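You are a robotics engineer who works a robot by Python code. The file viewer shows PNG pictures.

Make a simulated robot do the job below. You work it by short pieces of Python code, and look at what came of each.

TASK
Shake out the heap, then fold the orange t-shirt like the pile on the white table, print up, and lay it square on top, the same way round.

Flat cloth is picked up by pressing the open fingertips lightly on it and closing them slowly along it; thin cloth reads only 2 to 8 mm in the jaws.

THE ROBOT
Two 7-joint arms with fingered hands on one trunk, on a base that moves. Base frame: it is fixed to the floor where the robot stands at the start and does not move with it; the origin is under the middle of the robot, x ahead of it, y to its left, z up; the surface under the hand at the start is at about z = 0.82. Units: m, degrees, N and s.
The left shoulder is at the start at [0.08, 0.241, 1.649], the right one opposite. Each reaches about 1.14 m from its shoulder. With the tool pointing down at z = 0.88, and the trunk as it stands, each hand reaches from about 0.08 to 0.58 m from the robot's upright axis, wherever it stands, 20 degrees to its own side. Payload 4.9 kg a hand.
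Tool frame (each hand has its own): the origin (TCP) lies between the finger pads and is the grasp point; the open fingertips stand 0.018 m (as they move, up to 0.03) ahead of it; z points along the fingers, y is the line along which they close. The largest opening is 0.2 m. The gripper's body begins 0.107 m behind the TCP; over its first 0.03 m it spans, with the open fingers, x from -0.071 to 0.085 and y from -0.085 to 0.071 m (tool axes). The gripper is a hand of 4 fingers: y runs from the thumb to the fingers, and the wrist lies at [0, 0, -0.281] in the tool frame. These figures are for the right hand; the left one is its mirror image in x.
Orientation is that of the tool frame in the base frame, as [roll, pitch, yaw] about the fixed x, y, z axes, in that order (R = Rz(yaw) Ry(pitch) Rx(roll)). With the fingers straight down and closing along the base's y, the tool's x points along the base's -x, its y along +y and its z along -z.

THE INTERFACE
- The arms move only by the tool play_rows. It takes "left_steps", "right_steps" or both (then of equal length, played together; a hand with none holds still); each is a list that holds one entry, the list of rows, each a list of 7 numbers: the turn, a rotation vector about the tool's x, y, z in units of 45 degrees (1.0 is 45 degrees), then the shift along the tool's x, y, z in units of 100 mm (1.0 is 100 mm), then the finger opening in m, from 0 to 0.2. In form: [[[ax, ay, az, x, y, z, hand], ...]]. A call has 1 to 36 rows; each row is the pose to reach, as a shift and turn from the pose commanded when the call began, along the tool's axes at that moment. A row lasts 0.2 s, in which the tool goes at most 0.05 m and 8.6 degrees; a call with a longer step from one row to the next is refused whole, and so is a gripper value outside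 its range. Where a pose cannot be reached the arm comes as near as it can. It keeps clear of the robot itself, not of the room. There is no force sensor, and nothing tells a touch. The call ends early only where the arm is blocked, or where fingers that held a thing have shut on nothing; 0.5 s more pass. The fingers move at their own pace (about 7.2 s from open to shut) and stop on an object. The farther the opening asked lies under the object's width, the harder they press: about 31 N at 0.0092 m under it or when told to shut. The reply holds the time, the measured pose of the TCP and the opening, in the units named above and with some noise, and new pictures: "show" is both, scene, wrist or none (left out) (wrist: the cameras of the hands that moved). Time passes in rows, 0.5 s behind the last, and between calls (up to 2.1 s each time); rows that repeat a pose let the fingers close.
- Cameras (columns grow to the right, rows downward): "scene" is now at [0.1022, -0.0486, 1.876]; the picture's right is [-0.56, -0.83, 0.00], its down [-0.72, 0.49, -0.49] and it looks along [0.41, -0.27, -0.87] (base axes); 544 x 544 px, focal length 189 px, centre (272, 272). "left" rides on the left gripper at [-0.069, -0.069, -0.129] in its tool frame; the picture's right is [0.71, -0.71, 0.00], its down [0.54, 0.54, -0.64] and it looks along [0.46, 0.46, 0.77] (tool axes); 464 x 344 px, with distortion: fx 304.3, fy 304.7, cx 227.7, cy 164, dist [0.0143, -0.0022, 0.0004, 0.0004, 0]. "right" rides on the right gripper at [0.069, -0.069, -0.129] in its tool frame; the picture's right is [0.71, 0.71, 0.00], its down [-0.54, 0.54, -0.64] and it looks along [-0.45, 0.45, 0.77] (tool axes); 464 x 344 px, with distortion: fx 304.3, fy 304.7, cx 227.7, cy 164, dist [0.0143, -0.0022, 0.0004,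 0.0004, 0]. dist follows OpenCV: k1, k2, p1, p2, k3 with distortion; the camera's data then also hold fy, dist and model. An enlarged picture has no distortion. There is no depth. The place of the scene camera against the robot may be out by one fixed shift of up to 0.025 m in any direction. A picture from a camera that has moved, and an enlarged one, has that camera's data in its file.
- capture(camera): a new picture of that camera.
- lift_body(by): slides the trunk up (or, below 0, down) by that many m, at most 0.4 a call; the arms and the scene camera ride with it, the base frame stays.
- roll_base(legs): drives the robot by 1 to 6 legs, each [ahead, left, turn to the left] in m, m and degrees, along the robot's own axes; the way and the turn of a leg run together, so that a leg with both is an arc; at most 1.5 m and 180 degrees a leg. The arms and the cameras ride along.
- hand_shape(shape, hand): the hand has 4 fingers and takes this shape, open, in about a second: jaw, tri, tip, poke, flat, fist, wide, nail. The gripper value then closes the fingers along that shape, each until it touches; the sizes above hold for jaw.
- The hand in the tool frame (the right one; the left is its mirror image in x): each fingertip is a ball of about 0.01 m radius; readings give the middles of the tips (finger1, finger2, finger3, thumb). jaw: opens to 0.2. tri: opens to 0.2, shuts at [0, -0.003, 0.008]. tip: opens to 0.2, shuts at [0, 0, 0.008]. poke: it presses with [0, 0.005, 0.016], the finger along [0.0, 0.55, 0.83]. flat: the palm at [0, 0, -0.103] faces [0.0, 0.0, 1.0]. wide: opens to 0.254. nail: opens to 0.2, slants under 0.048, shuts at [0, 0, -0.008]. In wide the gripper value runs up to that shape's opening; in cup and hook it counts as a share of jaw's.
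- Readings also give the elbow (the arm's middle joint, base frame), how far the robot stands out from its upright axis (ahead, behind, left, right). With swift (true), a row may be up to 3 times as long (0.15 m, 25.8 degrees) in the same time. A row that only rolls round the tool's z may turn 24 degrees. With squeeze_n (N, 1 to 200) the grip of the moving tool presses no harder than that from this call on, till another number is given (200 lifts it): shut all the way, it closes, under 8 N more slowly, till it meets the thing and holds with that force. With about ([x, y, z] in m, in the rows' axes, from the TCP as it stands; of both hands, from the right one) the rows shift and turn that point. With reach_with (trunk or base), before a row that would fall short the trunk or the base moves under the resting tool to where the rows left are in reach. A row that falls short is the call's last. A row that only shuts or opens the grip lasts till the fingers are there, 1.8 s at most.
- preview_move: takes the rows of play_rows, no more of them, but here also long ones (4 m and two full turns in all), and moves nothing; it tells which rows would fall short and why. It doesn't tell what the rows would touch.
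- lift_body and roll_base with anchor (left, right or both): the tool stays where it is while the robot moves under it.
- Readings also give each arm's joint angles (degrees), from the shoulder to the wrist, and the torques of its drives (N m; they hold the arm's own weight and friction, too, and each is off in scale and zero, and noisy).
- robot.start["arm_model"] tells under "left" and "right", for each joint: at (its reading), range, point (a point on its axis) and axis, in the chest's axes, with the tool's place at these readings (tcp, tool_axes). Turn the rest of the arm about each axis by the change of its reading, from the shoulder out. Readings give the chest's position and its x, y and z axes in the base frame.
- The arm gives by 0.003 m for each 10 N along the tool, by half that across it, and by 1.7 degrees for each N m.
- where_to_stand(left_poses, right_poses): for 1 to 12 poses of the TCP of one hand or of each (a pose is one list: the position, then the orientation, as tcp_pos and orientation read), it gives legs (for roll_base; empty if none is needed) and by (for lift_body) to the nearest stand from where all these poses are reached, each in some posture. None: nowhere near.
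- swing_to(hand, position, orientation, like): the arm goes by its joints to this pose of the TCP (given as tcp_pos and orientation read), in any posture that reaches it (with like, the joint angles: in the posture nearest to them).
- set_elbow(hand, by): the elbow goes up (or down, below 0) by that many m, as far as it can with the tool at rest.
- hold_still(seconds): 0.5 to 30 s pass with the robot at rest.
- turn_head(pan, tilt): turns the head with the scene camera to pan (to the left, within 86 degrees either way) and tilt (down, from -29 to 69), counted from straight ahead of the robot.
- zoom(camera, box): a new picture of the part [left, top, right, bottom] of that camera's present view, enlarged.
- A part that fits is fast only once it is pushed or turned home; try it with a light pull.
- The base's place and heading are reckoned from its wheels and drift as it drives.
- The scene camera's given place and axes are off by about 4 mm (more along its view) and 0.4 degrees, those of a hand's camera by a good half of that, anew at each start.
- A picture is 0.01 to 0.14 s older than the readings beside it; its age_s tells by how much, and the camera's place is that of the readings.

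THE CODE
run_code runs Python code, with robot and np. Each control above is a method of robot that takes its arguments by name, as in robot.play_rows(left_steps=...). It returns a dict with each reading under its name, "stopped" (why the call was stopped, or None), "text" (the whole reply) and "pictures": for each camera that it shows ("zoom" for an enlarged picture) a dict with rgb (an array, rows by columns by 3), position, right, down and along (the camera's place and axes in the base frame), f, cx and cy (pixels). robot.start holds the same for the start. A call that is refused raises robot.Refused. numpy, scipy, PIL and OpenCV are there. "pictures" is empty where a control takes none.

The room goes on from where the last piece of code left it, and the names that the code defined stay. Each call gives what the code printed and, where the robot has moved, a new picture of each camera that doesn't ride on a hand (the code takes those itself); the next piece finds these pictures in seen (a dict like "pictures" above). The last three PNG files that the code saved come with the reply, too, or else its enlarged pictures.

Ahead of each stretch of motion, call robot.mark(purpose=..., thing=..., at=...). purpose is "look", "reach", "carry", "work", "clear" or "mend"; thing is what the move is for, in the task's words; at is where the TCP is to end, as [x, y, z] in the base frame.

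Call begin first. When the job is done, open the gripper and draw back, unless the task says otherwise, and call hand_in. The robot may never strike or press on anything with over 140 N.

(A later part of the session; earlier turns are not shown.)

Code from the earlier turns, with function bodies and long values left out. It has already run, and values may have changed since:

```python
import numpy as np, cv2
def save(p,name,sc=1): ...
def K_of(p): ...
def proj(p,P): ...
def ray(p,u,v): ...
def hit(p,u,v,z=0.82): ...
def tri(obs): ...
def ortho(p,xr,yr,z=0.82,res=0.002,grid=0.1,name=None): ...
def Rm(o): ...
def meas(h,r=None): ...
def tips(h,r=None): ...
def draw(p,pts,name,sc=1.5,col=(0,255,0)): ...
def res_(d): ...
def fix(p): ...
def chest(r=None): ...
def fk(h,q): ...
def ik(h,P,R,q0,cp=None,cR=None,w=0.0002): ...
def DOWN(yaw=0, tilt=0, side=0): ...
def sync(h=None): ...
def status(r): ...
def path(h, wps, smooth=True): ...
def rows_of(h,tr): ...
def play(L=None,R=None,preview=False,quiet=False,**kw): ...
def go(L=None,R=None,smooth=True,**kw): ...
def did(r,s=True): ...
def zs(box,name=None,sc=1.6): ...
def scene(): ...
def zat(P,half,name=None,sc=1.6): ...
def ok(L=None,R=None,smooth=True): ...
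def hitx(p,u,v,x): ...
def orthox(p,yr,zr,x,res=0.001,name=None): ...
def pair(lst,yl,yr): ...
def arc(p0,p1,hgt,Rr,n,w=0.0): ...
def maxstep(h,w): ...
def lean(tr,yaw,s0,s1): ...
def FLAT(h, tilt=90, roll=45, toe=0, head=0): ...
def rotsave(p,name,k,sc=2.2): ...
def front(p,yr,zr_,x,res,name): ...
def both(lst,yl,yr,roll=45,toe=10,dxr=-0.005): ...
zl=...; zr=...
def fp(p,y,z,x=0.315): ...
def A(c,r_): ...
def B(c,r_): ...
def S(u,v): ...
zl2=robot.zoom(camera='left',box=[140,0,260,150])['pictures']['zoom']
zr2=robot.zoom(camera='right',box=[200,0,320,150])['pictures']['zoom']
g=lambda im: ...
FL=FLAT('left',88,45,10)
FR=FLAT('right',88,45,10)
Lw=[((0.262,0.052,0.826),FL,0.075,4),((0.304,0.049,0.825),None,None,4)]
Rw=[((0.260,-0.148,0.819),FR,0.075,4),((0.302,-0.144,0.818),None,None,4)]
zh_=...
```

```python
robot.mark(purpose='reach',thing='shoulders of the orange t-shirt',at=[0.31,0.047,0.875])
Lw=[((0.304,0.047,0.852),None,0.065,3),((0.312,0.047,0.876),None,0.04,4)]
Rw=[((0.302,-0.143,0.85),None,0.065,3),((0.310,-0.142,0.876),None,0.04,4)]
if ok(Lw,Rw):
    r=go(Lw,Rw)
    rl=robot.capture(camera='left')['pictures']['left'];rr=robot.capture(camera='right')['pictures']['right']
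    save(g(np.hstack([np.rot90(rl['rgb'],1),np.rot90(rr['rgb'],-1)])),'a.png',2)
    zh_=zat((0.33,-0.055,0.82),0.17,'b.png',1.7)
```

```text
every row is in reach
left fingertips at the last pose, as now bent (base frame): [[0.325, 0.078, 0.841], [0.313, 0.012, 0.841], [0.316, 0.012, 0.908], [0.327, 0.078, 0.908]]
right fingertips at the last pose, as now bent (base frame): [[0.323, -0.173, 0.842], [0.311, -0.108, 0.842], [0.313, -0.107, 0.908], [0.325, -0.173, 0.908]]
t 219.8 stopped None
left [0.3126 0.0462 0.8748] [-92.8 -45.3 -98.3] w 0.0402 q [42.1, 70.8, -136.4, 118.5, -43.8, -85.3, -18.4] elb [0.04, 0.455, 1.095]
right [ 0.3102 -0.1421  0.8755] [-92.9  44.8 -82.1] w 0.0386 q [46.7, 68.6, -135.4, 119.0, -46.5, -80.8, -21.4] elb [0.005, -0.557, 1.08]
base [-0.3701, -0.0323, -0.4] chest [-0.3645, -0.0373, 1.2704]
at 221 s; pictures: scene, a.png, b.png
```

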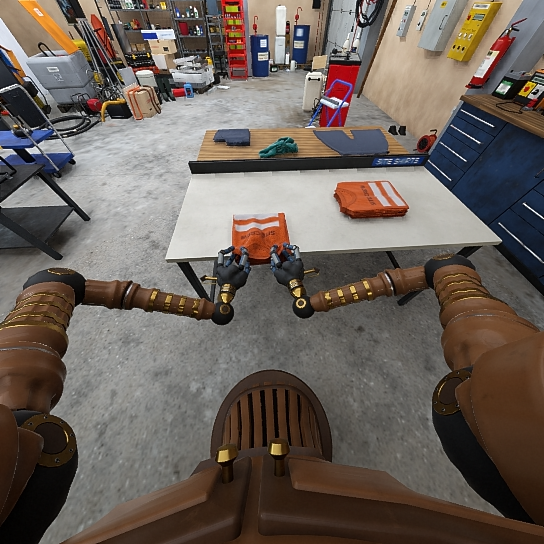

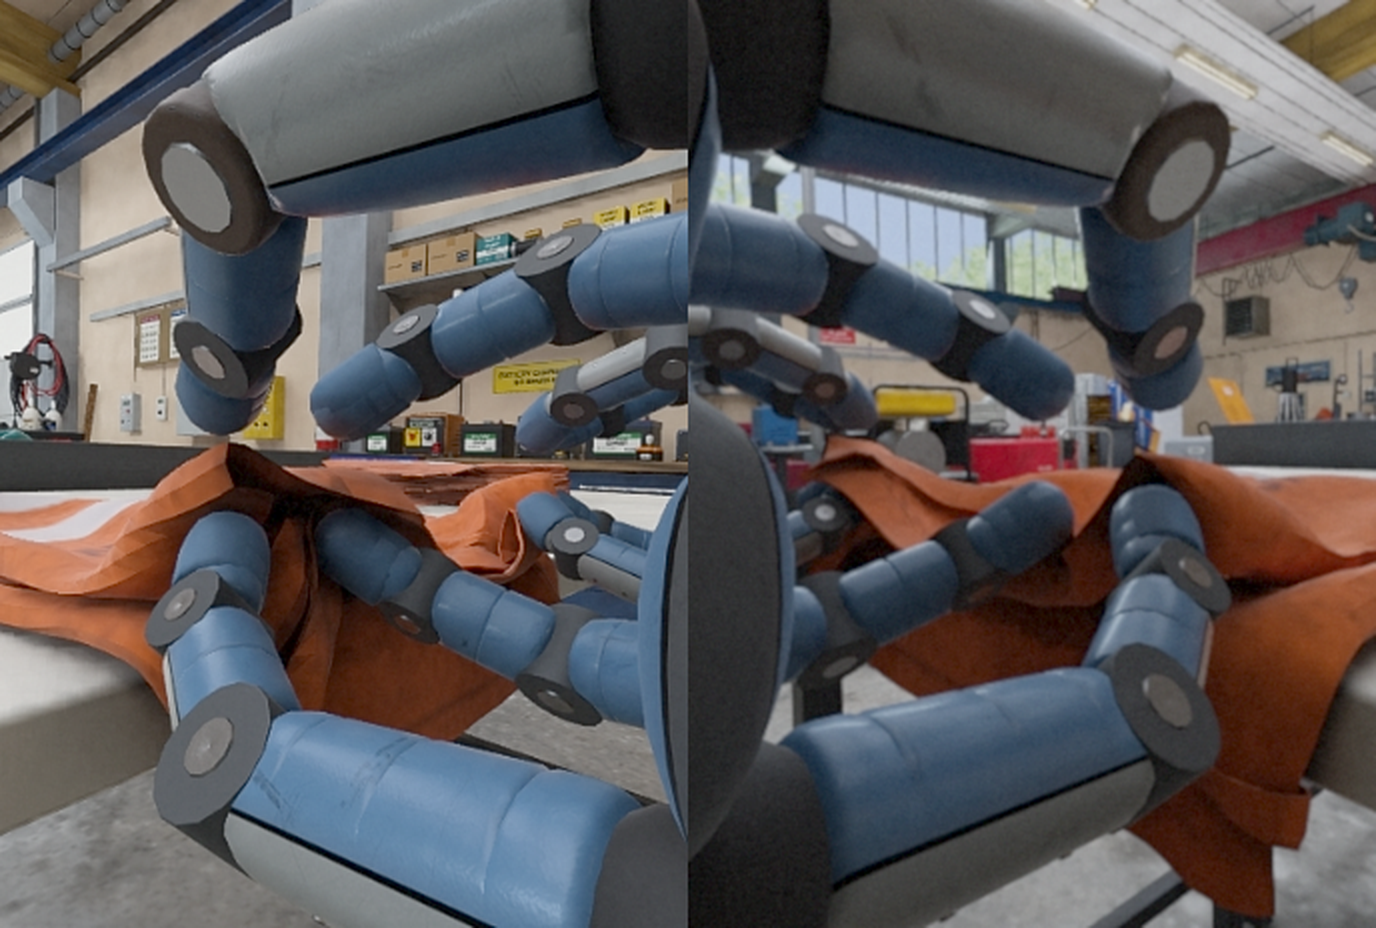

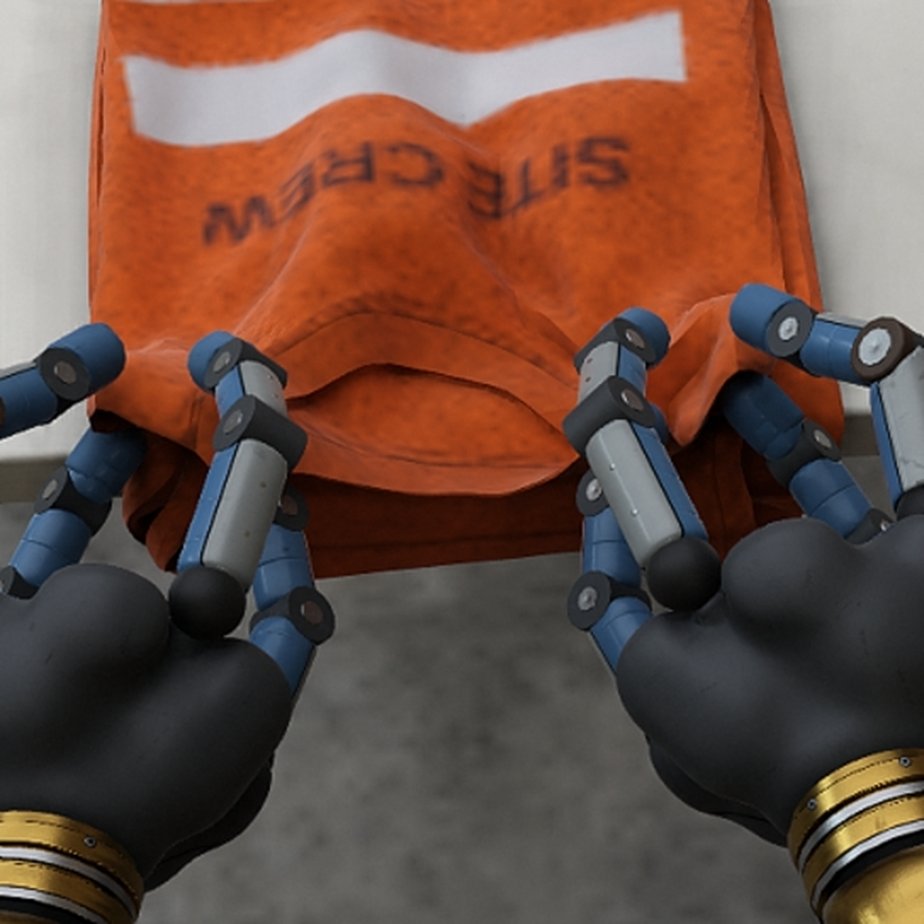

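```python
robot.mark(purpose='work',thing='draw the top half of the orange t-shirt out to the length of the pile',at=[0.272,0.045,0.885])
r=go([((0.315,0.047,0.872),None,0.0,2),(None,None,None,2)],[((0.314,-0.143,0.87),None,0.0,2),(None,None,None,2)]);print(r['left_fingertips'],r['right_fingertips'])
Lw=[((0.305,0.046,0.893),None,None,3),((0.280,0.044,0.893),None,None,4)]
Rw=[((0.303,-0.146,0.893),None,None,3),((0.277,-0.150,0.893),None,None,4)]
if ok(Lw,Rw):
    r=go(Lw,Rw);print(r['left_fingertips'],r['right_fingertips'])
    rl=robot.capture(camera='left')['pictures']['left'];rr=robot.capture(camera='right')['pictures']['right']
    save(g(np.hstack([np.rot90(rl['rgb'],1),np.rot90(rr['rgb'],-1)])),'a.png',2)
    za=zat((0.43,-0.055,0.84),0.22,'b.png',1.7)
    ortho(za,(0.22,0.72),(-0.28,0.18),z=0.845,res=0.0006,grid=0.05,name='c.png');
```

```text
t 221.8 stopped None
left [0.3152 0.0461 0.8709] [-92.7 -45.3 -98.4] w 0.0066 q [41.9, 70.5, -136.5, 117.8, -44.0, -85.0, -18.1] elb [0.04, 0.454, 1.093]
right [ 0.314  -0.1423  0.8692] [-92.9  44.8 -82.1] w 0.0055 q [46.4, 68.2, -135.4, 117.9, -46.7, -80.4, -20.8] elb [0.005, -0.555, 1.077]
base [-0.3701, -0.0323, -0.4] chest [-0.3645, -0.0374, 1.2704]
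[[-0.0167, 0.0017, 0.0086], [0.0001, 0.0182, 0.0082], [0.013, 0.0006, 0.0081], [0.001, -0.0146, 0.0088]] [[0.0141, -0.0001, 0.0085], [0.0, 0.0161, 0.0086], [-0.0134, 0.0003, 0.0081], [-0.0002, -0.0128, 0.0087]]
every row is in reach
left fingertips at the last pose, as now bent (base frame): [[0.291, 0.052, 0.879], [0.287, 0.029, 0.879], [0.288, 0.033, 0.901], [0.291, 0.052, 0.901]]
right fingertips at the last pose, as now bent (base frame): [[0.287, -0.158, 0.882], [0.284, -0.137, 0.881], [0.285, -0.139, 0.901], [0.288, -0.157, 0.901]]
t 223.6 stopped None
left [0.2798 0.0433 0.8921] [-92.8 -45.2 -98.4] w 0.0 q [42.7, 71.1, -137.6, 124.0, -44.4, -89.2, -21.3] elb [0.037, 0.46, 1.095]
right [ 0.2769 -0.1499  0.8927] [-92.9  44.8 -82.1] w 0.0 q [48.8, 69.9, -137.6, 124.9, -47.5, -84.0, -23.4] elb [-0.004, -0.571, 1.086]
base [-0.3701, -0.0323, -0.4] chest [-0.3647, -0.0375, 1.2686]
[[-0.0139, 0.0009, 0.0097], [-0.0013, 0.0155, 0.0104], [0.0091, -0.0028, 0.01], [-0.0005, -0.0105, 0.009]] [[0.012, 0.0013, 0.0108], [-0.0018, 0.0128, 0.0105], [-0.008, 0.0015, 0.0116], [0.0009, -0.0098, 0.0104]]
at 224 s; pictures: scene, a.png, b.png, c.png
```

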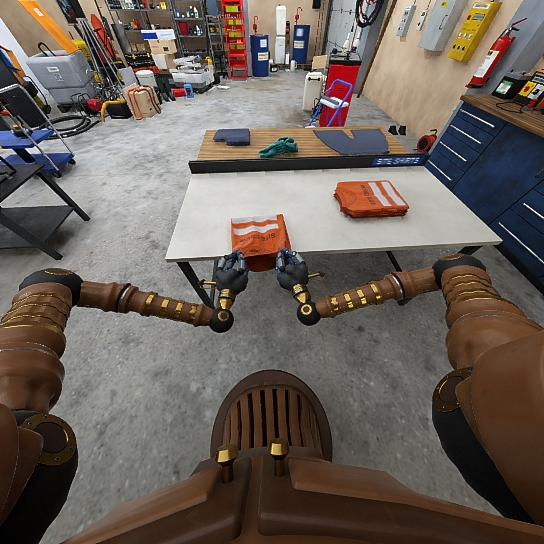

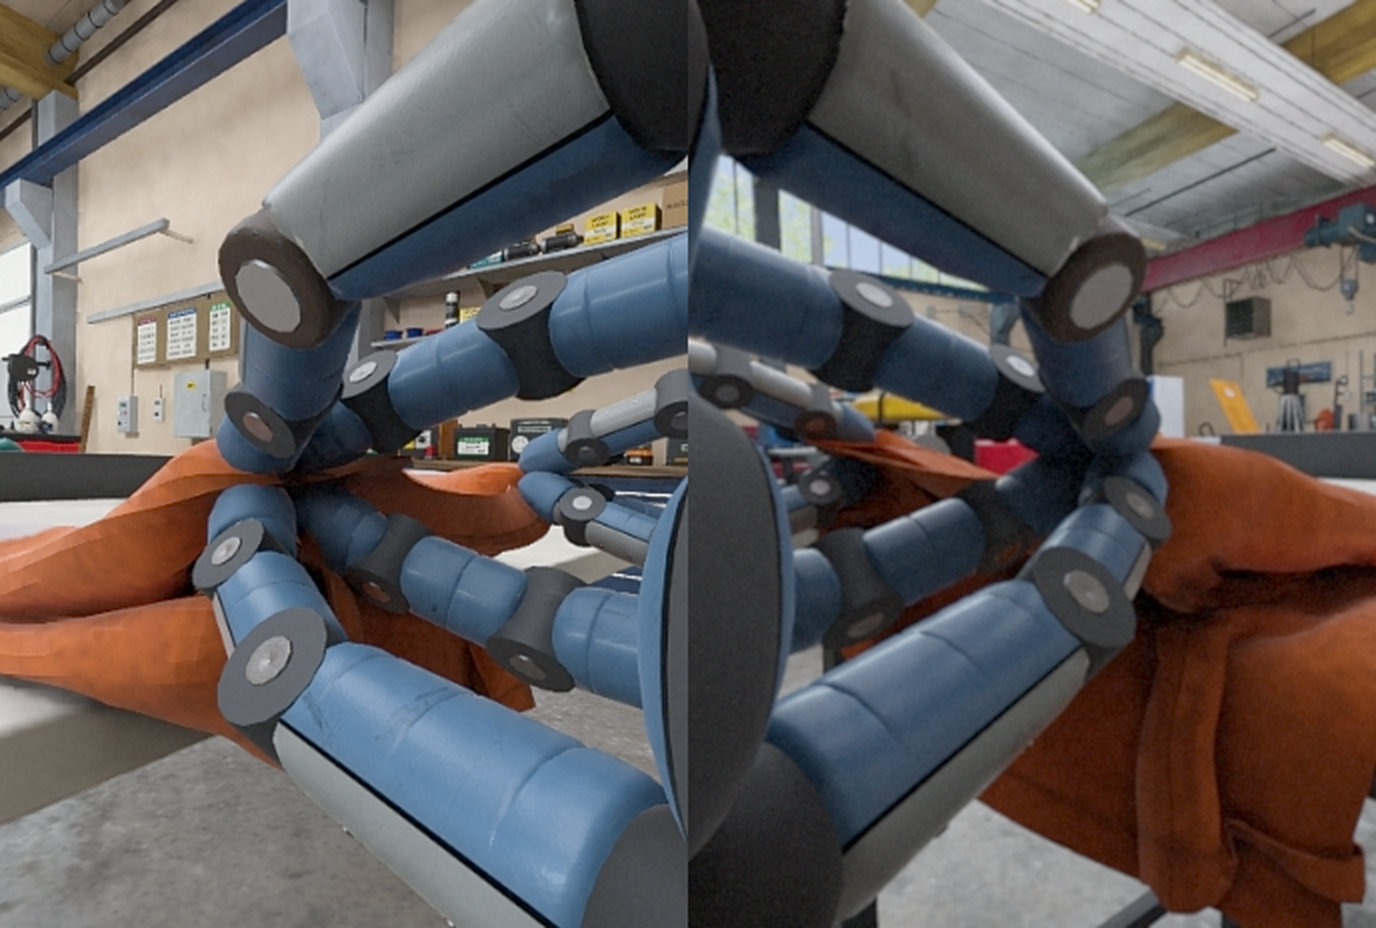

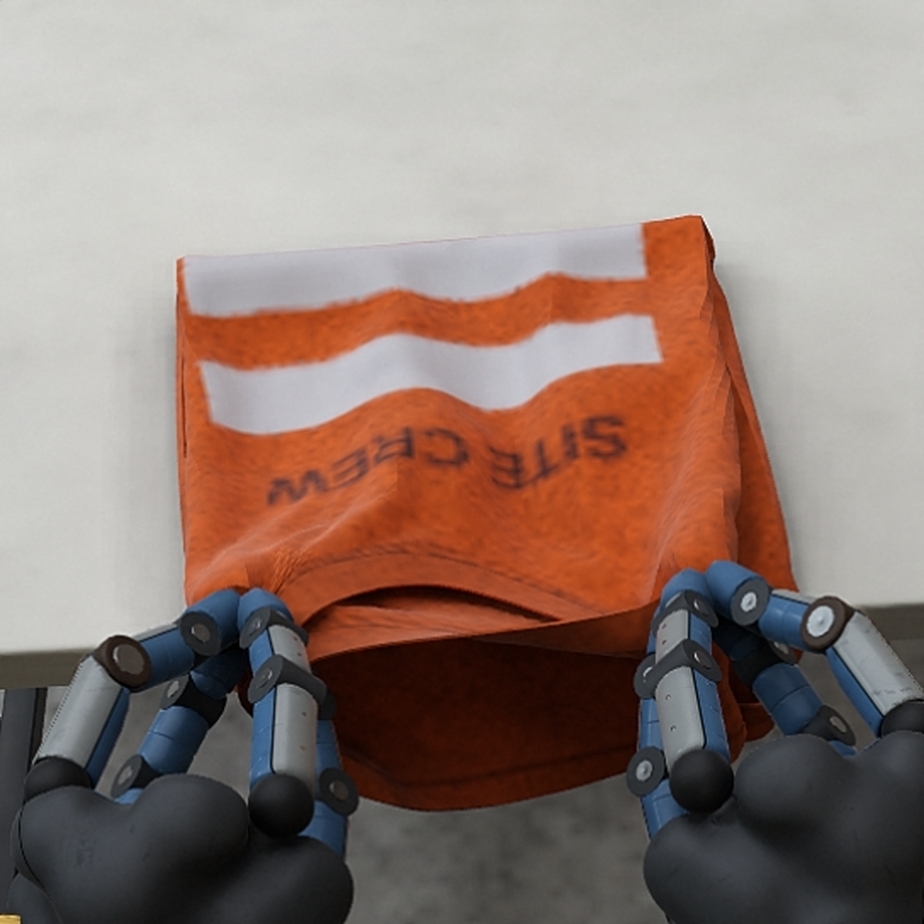

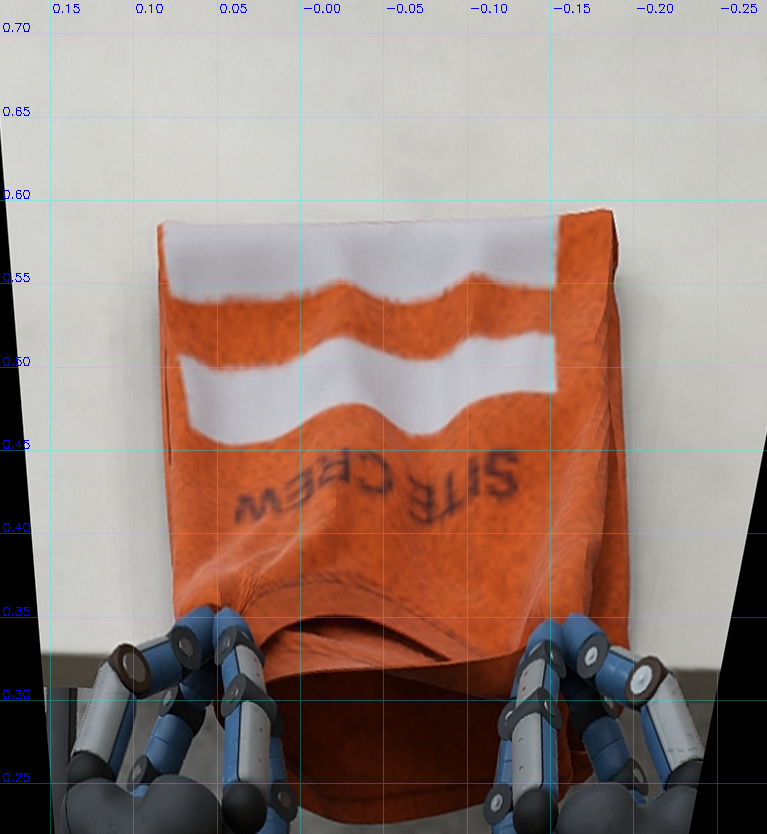

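```python
robot.mark(purpose='mend',thing='half fold of the orange t-shirt',at=[0.70,0.044,1.13])
Lw,Rw=both([(0.36,1.00,78,None,4),(0.54,1.12,62,None,7),(0.69,1.13,55,None,7)],0.044,-0.150,dxr=-0.003)
if ok(Lw,Rw):
    r=go(Lw,Rw);print(r['left_fingertips'],r['right_fingertips'])
    rl=robot.capture(camera='left')['pictures']['left'];rr=robot.capture(camera='right')['pictures']['right']
    save(g(np.hstack([np.rot90(rl['rgb'],1),np.rot90(rr['rgb'],-1)])),'a.png',1.6)
    za=zat((0.52,-0.055,0.92),0.32,'b.png',1.8)
    ortho(za,(0.22,0.72),(-0.28,0.18),z=0.826,res=0.0006,grid=0.05,name='c.png');
```

```text
every row is in reach
left fingertips at the last pose, as now bent (base frame): [[0.694, 0.052, 1.114], [0.691, 0.033, 1.114], [0.702, 0.036, 1.129], [0.704, 0.049, 1.13]]
right fingertips at the last pose, as now bent (base frame): [[0.692, -0.156, 1.116], [0.689, -0.139, 1.117], [0.698, -0.141, 1.127], [0.7, -0.155, 1.13]]
t 228.7 stopped None
left [0.6913 0.0438 1.1279] [-134.9  -35.8  -70.4] w 0.0 q [22.8, 104.7, -109.7, 69.7, 63.7, -36.3, -73.9] elb [0.131, 0.332, 1.369]
right [ 0.6879 -0.1501  1.1285] [-134.7   35.4 -110.2] w 0.0 q [23.8, 105.6, -110.6, 70.4, 64.8, -35.2, -74.7] elb [0.12, -0.423, 1.375]
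base [-0.3701, -0.0323, -0.4] chest [-0.3614, -0.0374, 1.2689]
[[-0.0139, 0.0009, 0.0097], [-0.0013, 0.0155, 0.0104], [0.0091, -0.0028, 0.01], [-0.0005, -0.0105, 0.009]] [[0.012, 0.0013, 0.0108], [-0.0018, 0.0128, 0.0105], [-0.008, 0.0015, 0.0116], [0.0009, -0.0098, 0.0104]]
at 229 s; pictures: scene, a.png, b.png, c.png
```

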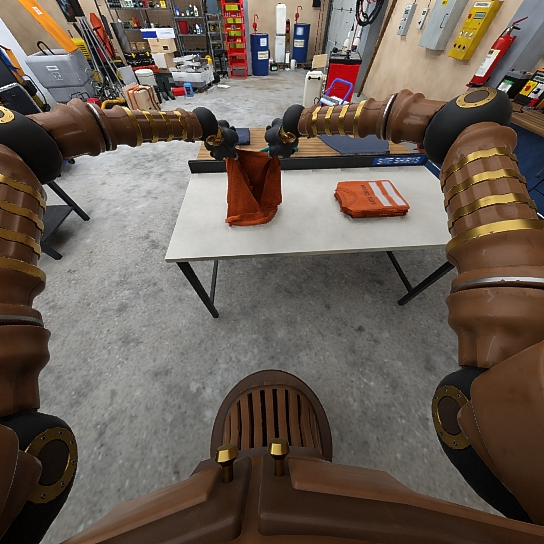

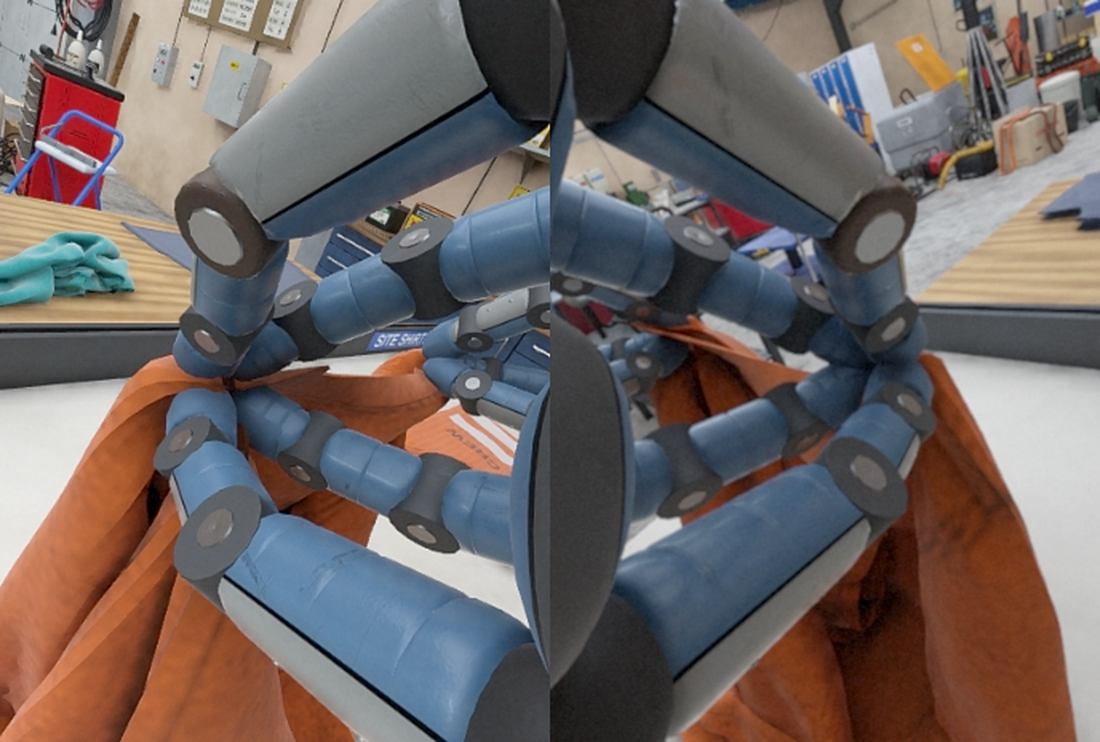

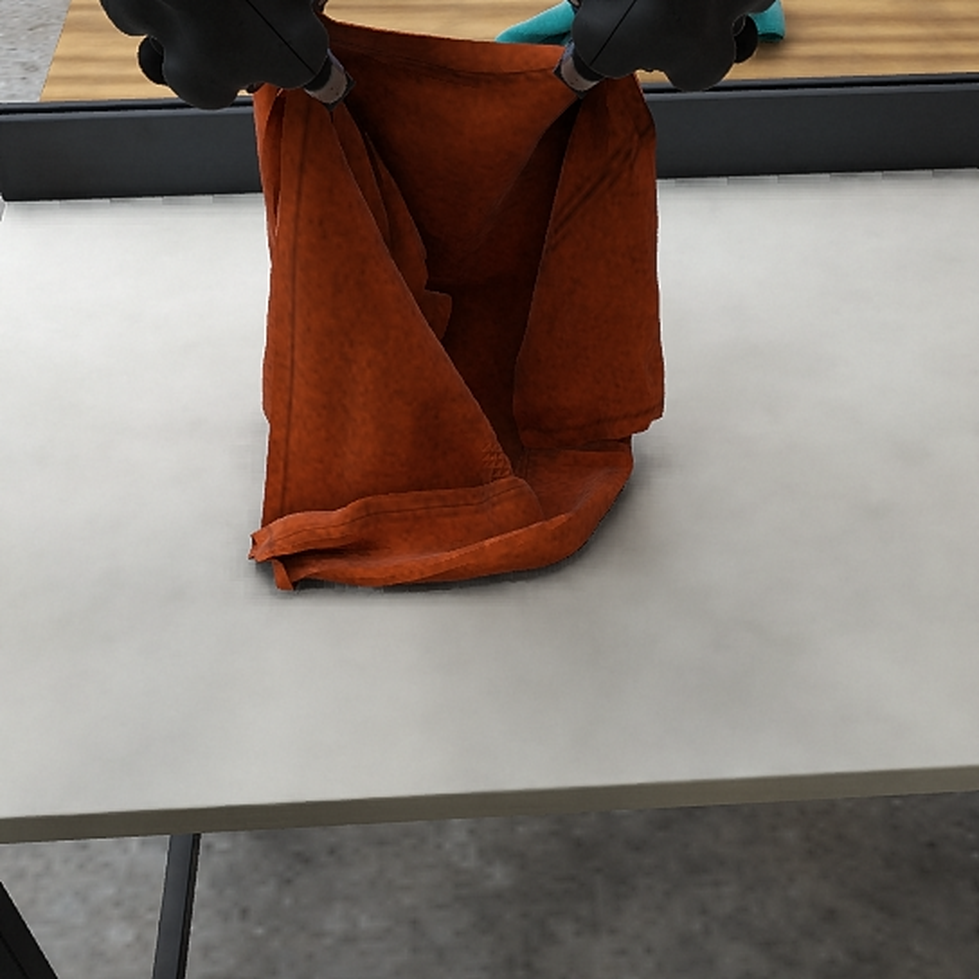

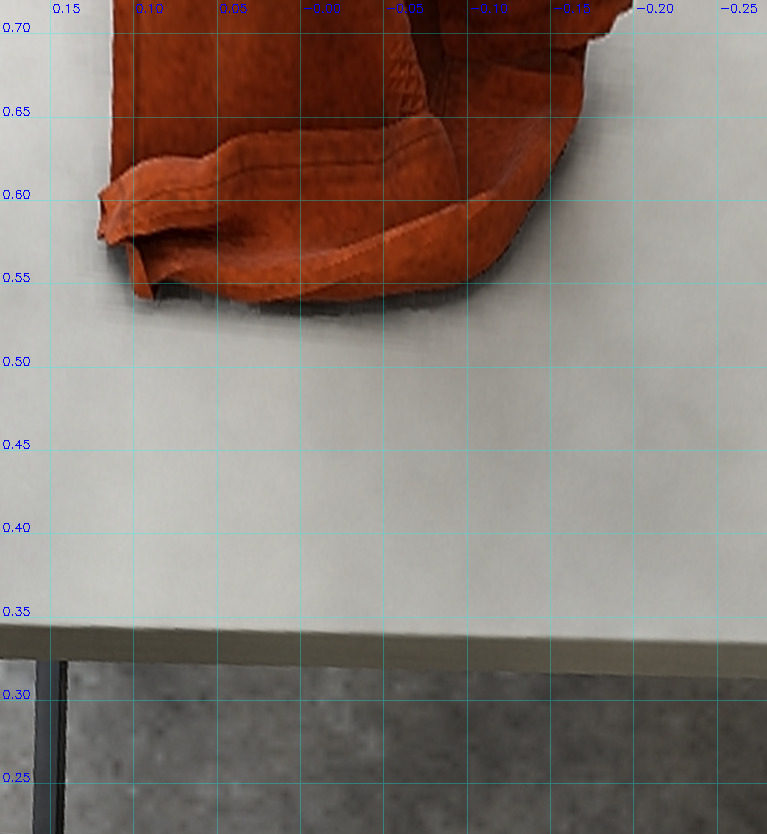

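```python
z1_=zat((0.60,-0.02,0.85),0.17);save(g(z1_['rgb']),'a.png',1.8)
z2_=zat((0.69,-0.03,1.03),0.17);save(g(z2_['rgb']),'b.png',1.8)
```

```text
at 229 s; pictures: a.png, b.png
```

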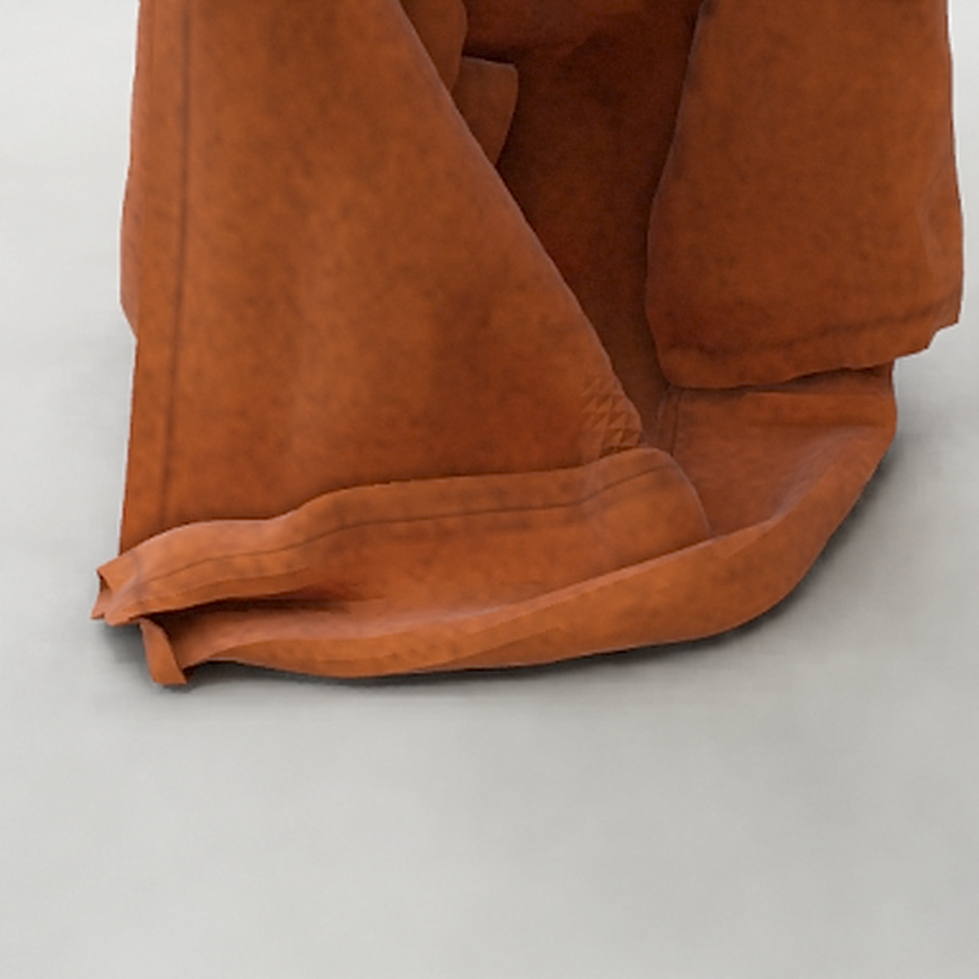

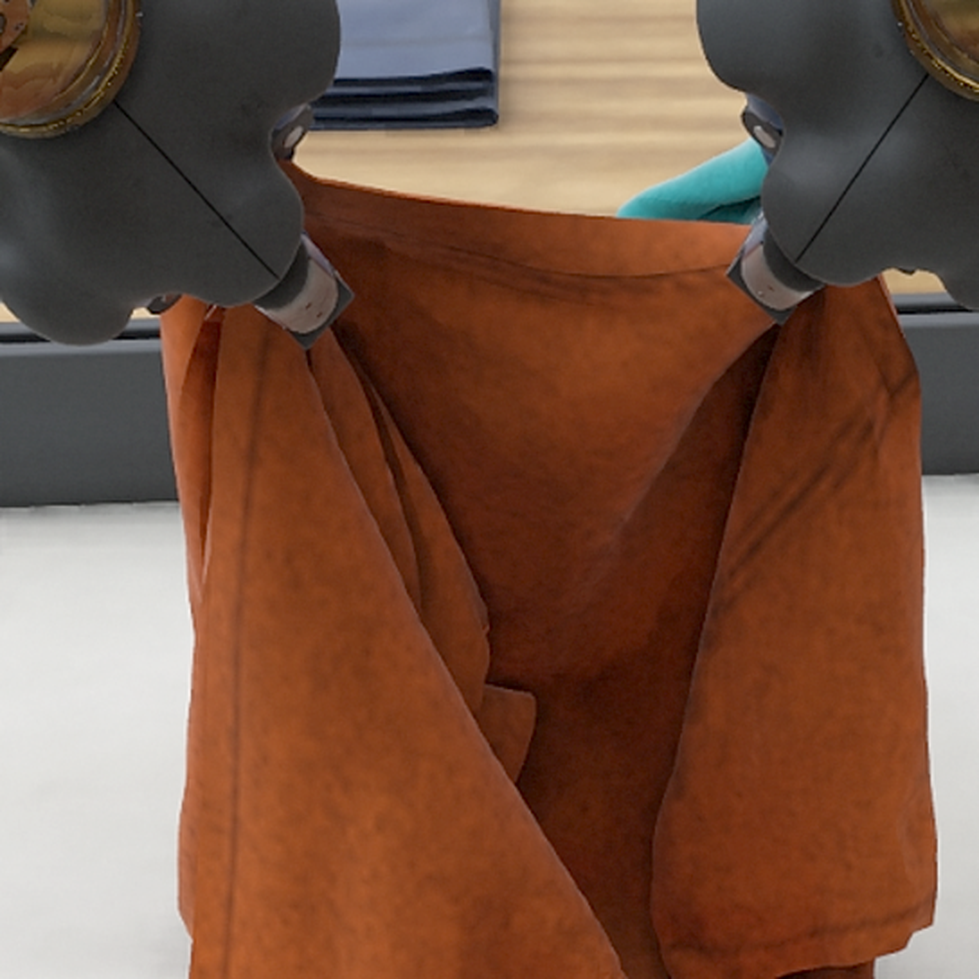

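```python
robot.mark(purpose='mend',thing='free the left shoulder of the orange t-shirt from the hem corner',at=[0.69,0.075,1.13])
r=go(L=[(None,None,0.0,2),((0.69,0.072,1.13),None,0.0,5)],squeeze_n=3);print(r['left_fingertips'],r['right_fingertips'],r['left_joint torques'],r['right_joint torques'])
rl=robot.capture(camera='left')['pictures']['left'];rr=robot.capture(camera='right')['pictures']['right']
save(g(np.hstack([np.rot90(rl['rgb'],1),np.rot90(rr['rgb'],-1)])),'a.png',1.8)
za=zat((0.62,-0.03,0.98),0.26,'b.png',1.7)
```

```text
t 230.9 stopped None
left [0.6915 0.0721 1.1268] [-134.9  -35.9  -70.4] w 0.0 q [25.2, 105.2, -110.3, 70.6, 64.9, -34.5, -75.2] elb [0.124, 0.35, 1.373]
right [ 0.688  -0.149   1.1285] [-134.8   35.5 -110.2] w 0.0 q [23.8, 105.5, -110.6, 70.4, 64.8, -35.2, -74.6] elb [0.12, -0.423, 1.375]
base [-0.3701, -0.0323, -0.4] chest [-0.3613, -0.0371, 1.2692]
[[-0.0149, 0.0017, 0.0097], [0.0001, 0.0167, 0.0107], [0.0109, -0.0012, 0.0116], [-0.0004, -0.0125, 0.0096]] [[0.012, 0.0013, 0.0108], [-0.0018, 0.0128, 0.0105], [-0.008, 0.0015, 0.0116], [0.0009, -0.0098, 0.0104]] [4.25, 43.4, 15.51, -8.97, -1.77, 0.3, -0.1] [2.47, 39.59, 14.3, -6.17, -1.43, -0.16, -0.32]
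at 232 s; pictures: scene, a.png, b.png
```

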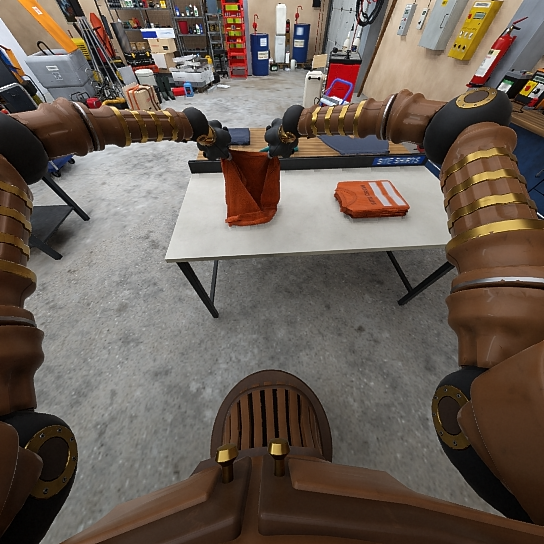

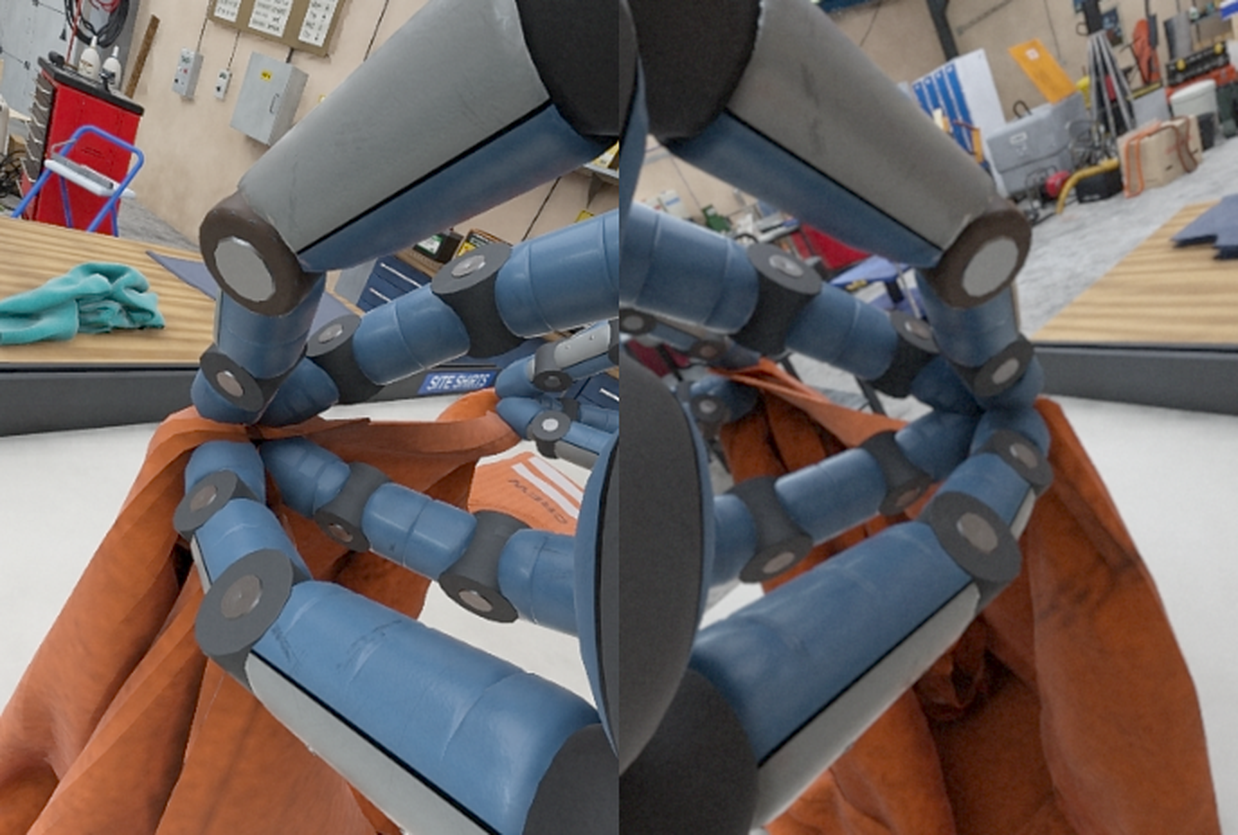

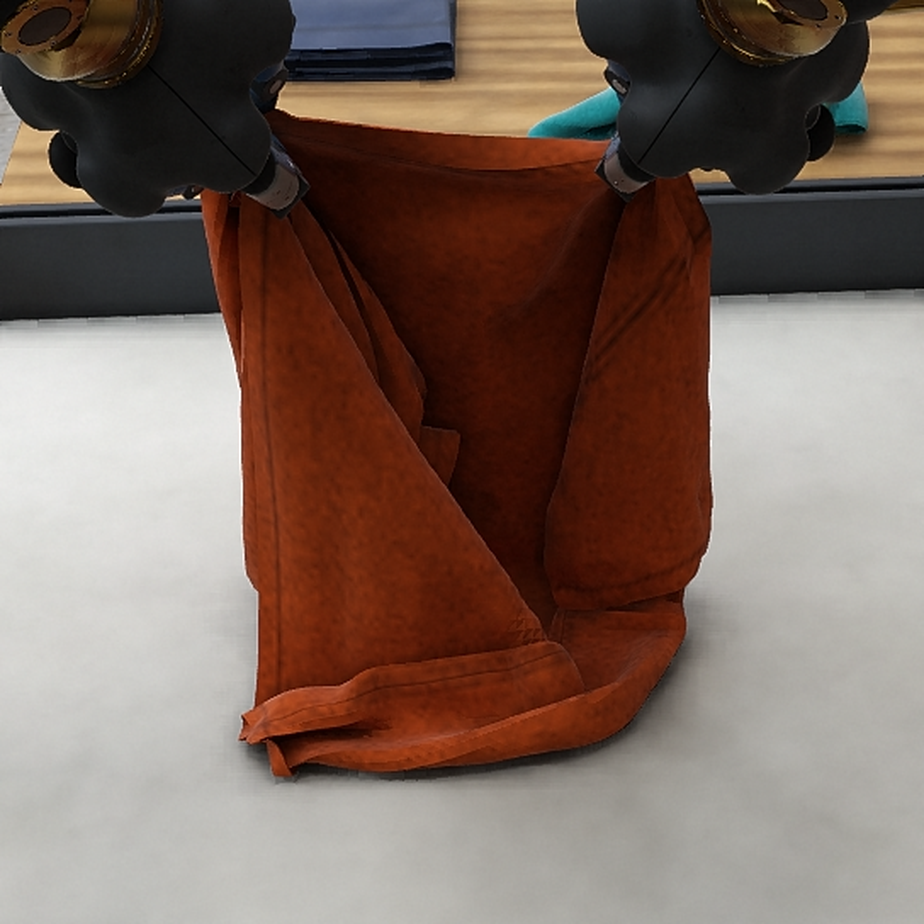

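```python
r=go(L=[((0.69,0.102,1.13),None,0.0,5)],squeeze_n=2);print(r['left_fingertips'],r['right_fingertips'],r['left_joint torques'],r['right_joint torques'])
rl=robot.capture(camera='left')['pictures']['left'];rr=robot.capture(camera='right')['pictures']['right']
save(g(np.hstack([np.rot90(rl['rgb'],1),np.rot90(rr['rgb'],-1)])),'a.png',1.8)
za=zat((0.62,-0.03,0.98),0.26,'b.png',1.7)
```

```text
t 233.9 stopped None
left [0.6908 0.0993 1.1274] [-135.   -36.   -70.6] w 0.0 q [27.9, 105.1, -109.6, 71.5, 66.0, -33.4, -77.6] elb [0.117, 0.368, 1.372]
right [ 0.6874 -0.1471  1.1288] [-134.8   35.6 -110.2] w 0.0 q [23.8, 105.5, -110.5, 70.5, 64.7, -35.1, -74.5] elb [0.12, -0.423, 1.375]
base [-0.3701, -0.0323, -0.4] chest [-0.3615, -0.0368, 1.2692]
[[-0.0149, 0.0017, 0.0097], [0.0001, 0.0167, 0.0107], [0.0124, -0.0008, 0.0109], [0.0006, -0.0122, 0.0085]] [[0.012, 0.0013, 0.0108], [-0.0018, 0.0128, 0.0105], [-0.008, 0.0015, 0.0116], [-0.0002, -0.0104, 0.0085]] [6.08, 43.07, 15.0, -11.68, -1.85, -0.4, -0.21] [4.87, 39.27, 13.02, -7.98, -1.58, -0.88, -0.36]
at 234 s; pictures: scene, a.png, b.png
```

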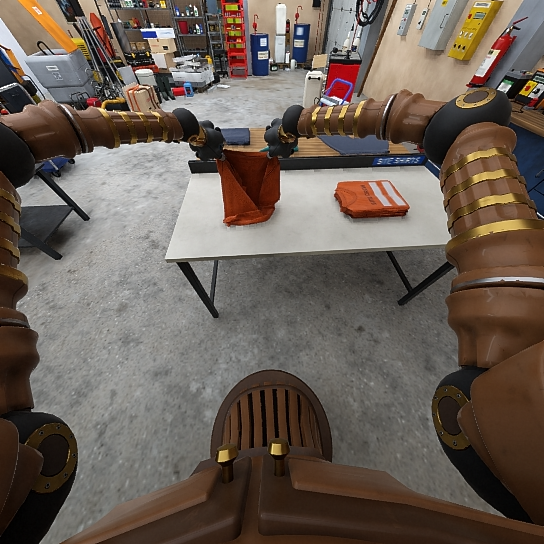

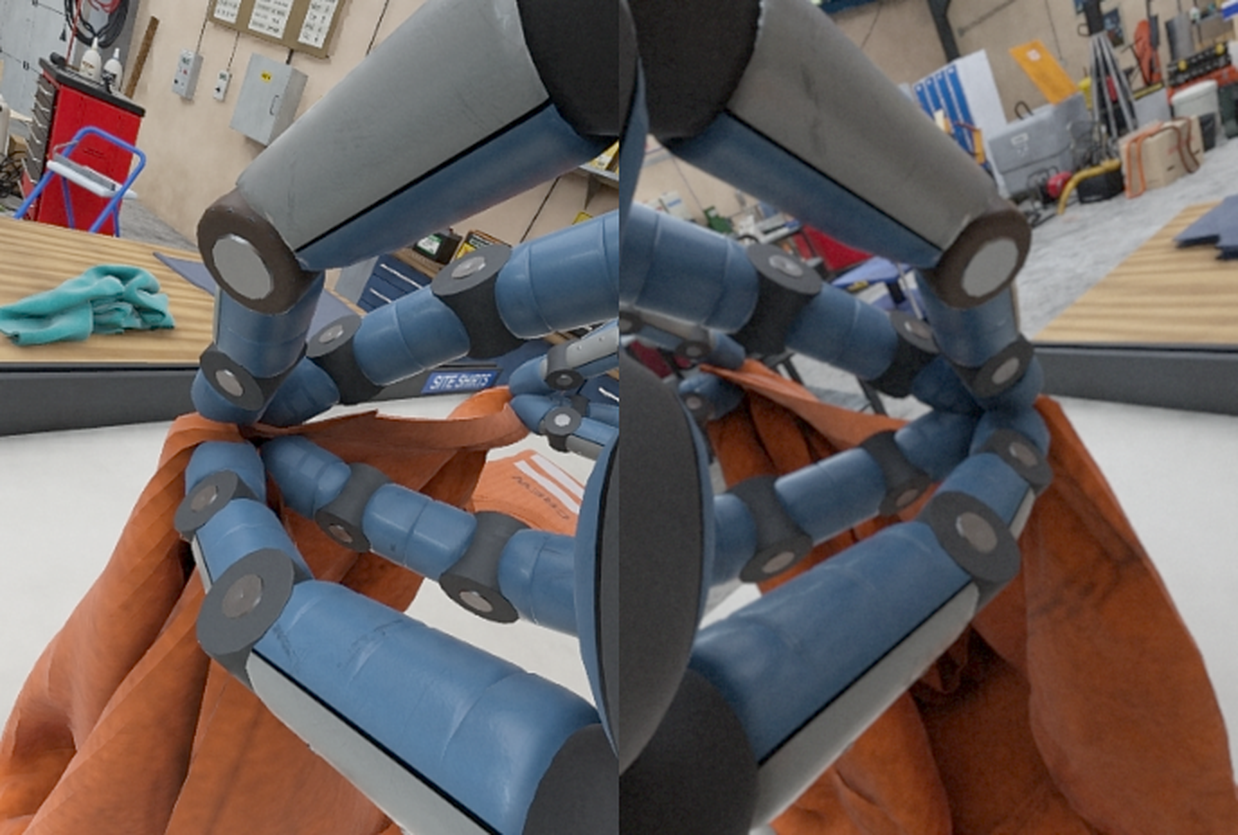

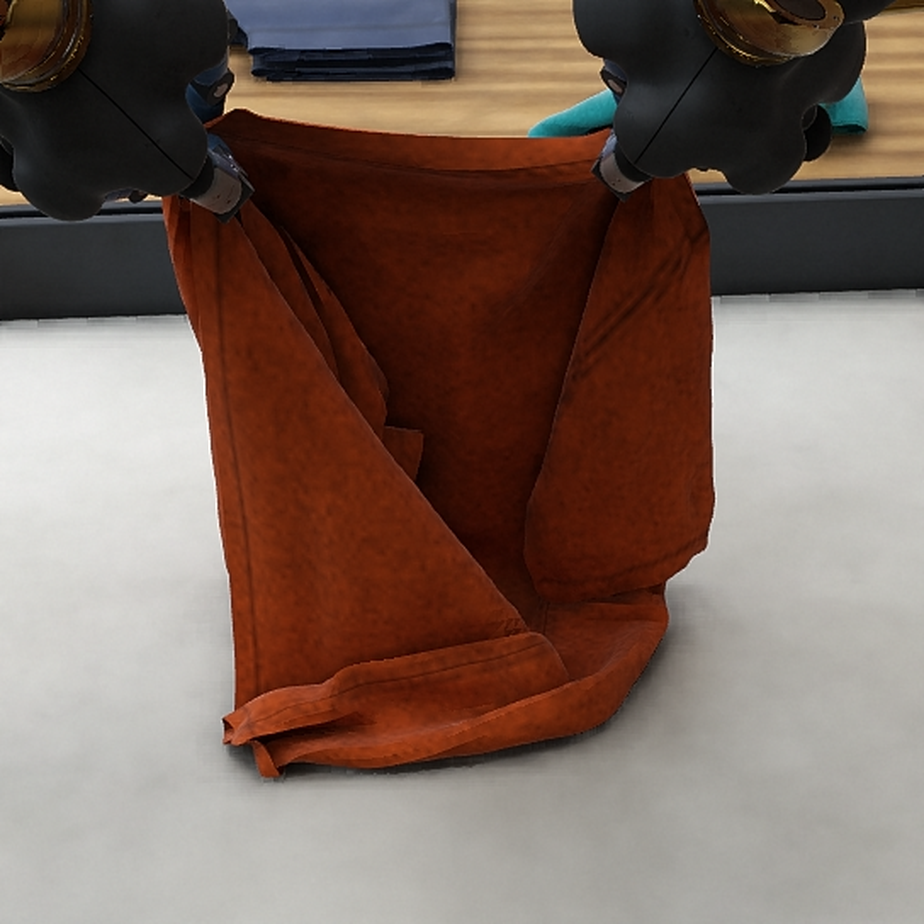

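```python
r=go(L=[(None,None,0.0,2),((0.69,0.122,1.13),None,0.0,4)],squeeze_n=1);print(r['left_fingertips'],r['right_fingertips'],r['left_joint torques'],r['right_joint torques'])
rl=robot.capture(camera='left')['pictures']['left'];rr=robot.capture(camera='right')['pictures']['right']
save(g(np.hstack([np.rot90(rl['rgb'],1),np.rot90(rr['rgb'],-1)])),'a.png',1.8)
za=zat((0.62,-0.03,0.98),0.26,'b.png',1.7)
```

```text
t 236.0 stopped None
left [0.691  0.1187 1.1272] [-135.   -35.8  -70.4] w 0.0 q [29.3, 105.5, -110.4, 71.7, 67.4, -32.1, -78.9] elb [0.112, 0.378, 1.3761]
right [ 0.6877 -0.1458  1.1287] [-134.9   35.6 -110.1] w 0.0 q [23.6, 105.4, -110.6, 70.3, 65.1, -35.1, -74.9] elb [0.121, -0.422, 1.375]
base [-0.3701, -0.0323, -0.4] chest [-0.3614, -0.0369, 1.2696]
[[-0.0148, 0.0035, 0.011], [0.0001, 0.0167, 0.0107], [0.0125, 0.0005, 0.0115], [0.0008, -0.0114, 0.0096]] [[0.0115, 0.001, 0.0123], [-0.0018, 0.0128, 0.0105], [-0.0077, 0.0018, 0.0105], [0.0007, -0.0098, 0.0092]] [9.05, 43.31, 12.92, -12.27, -2.03, -1.05, -0.09] [6.81, 39.78, 12.35, -8.71, -1.83, -1.34, -0.43]
at 237 s; pictures: scene, a.png, b.png
```

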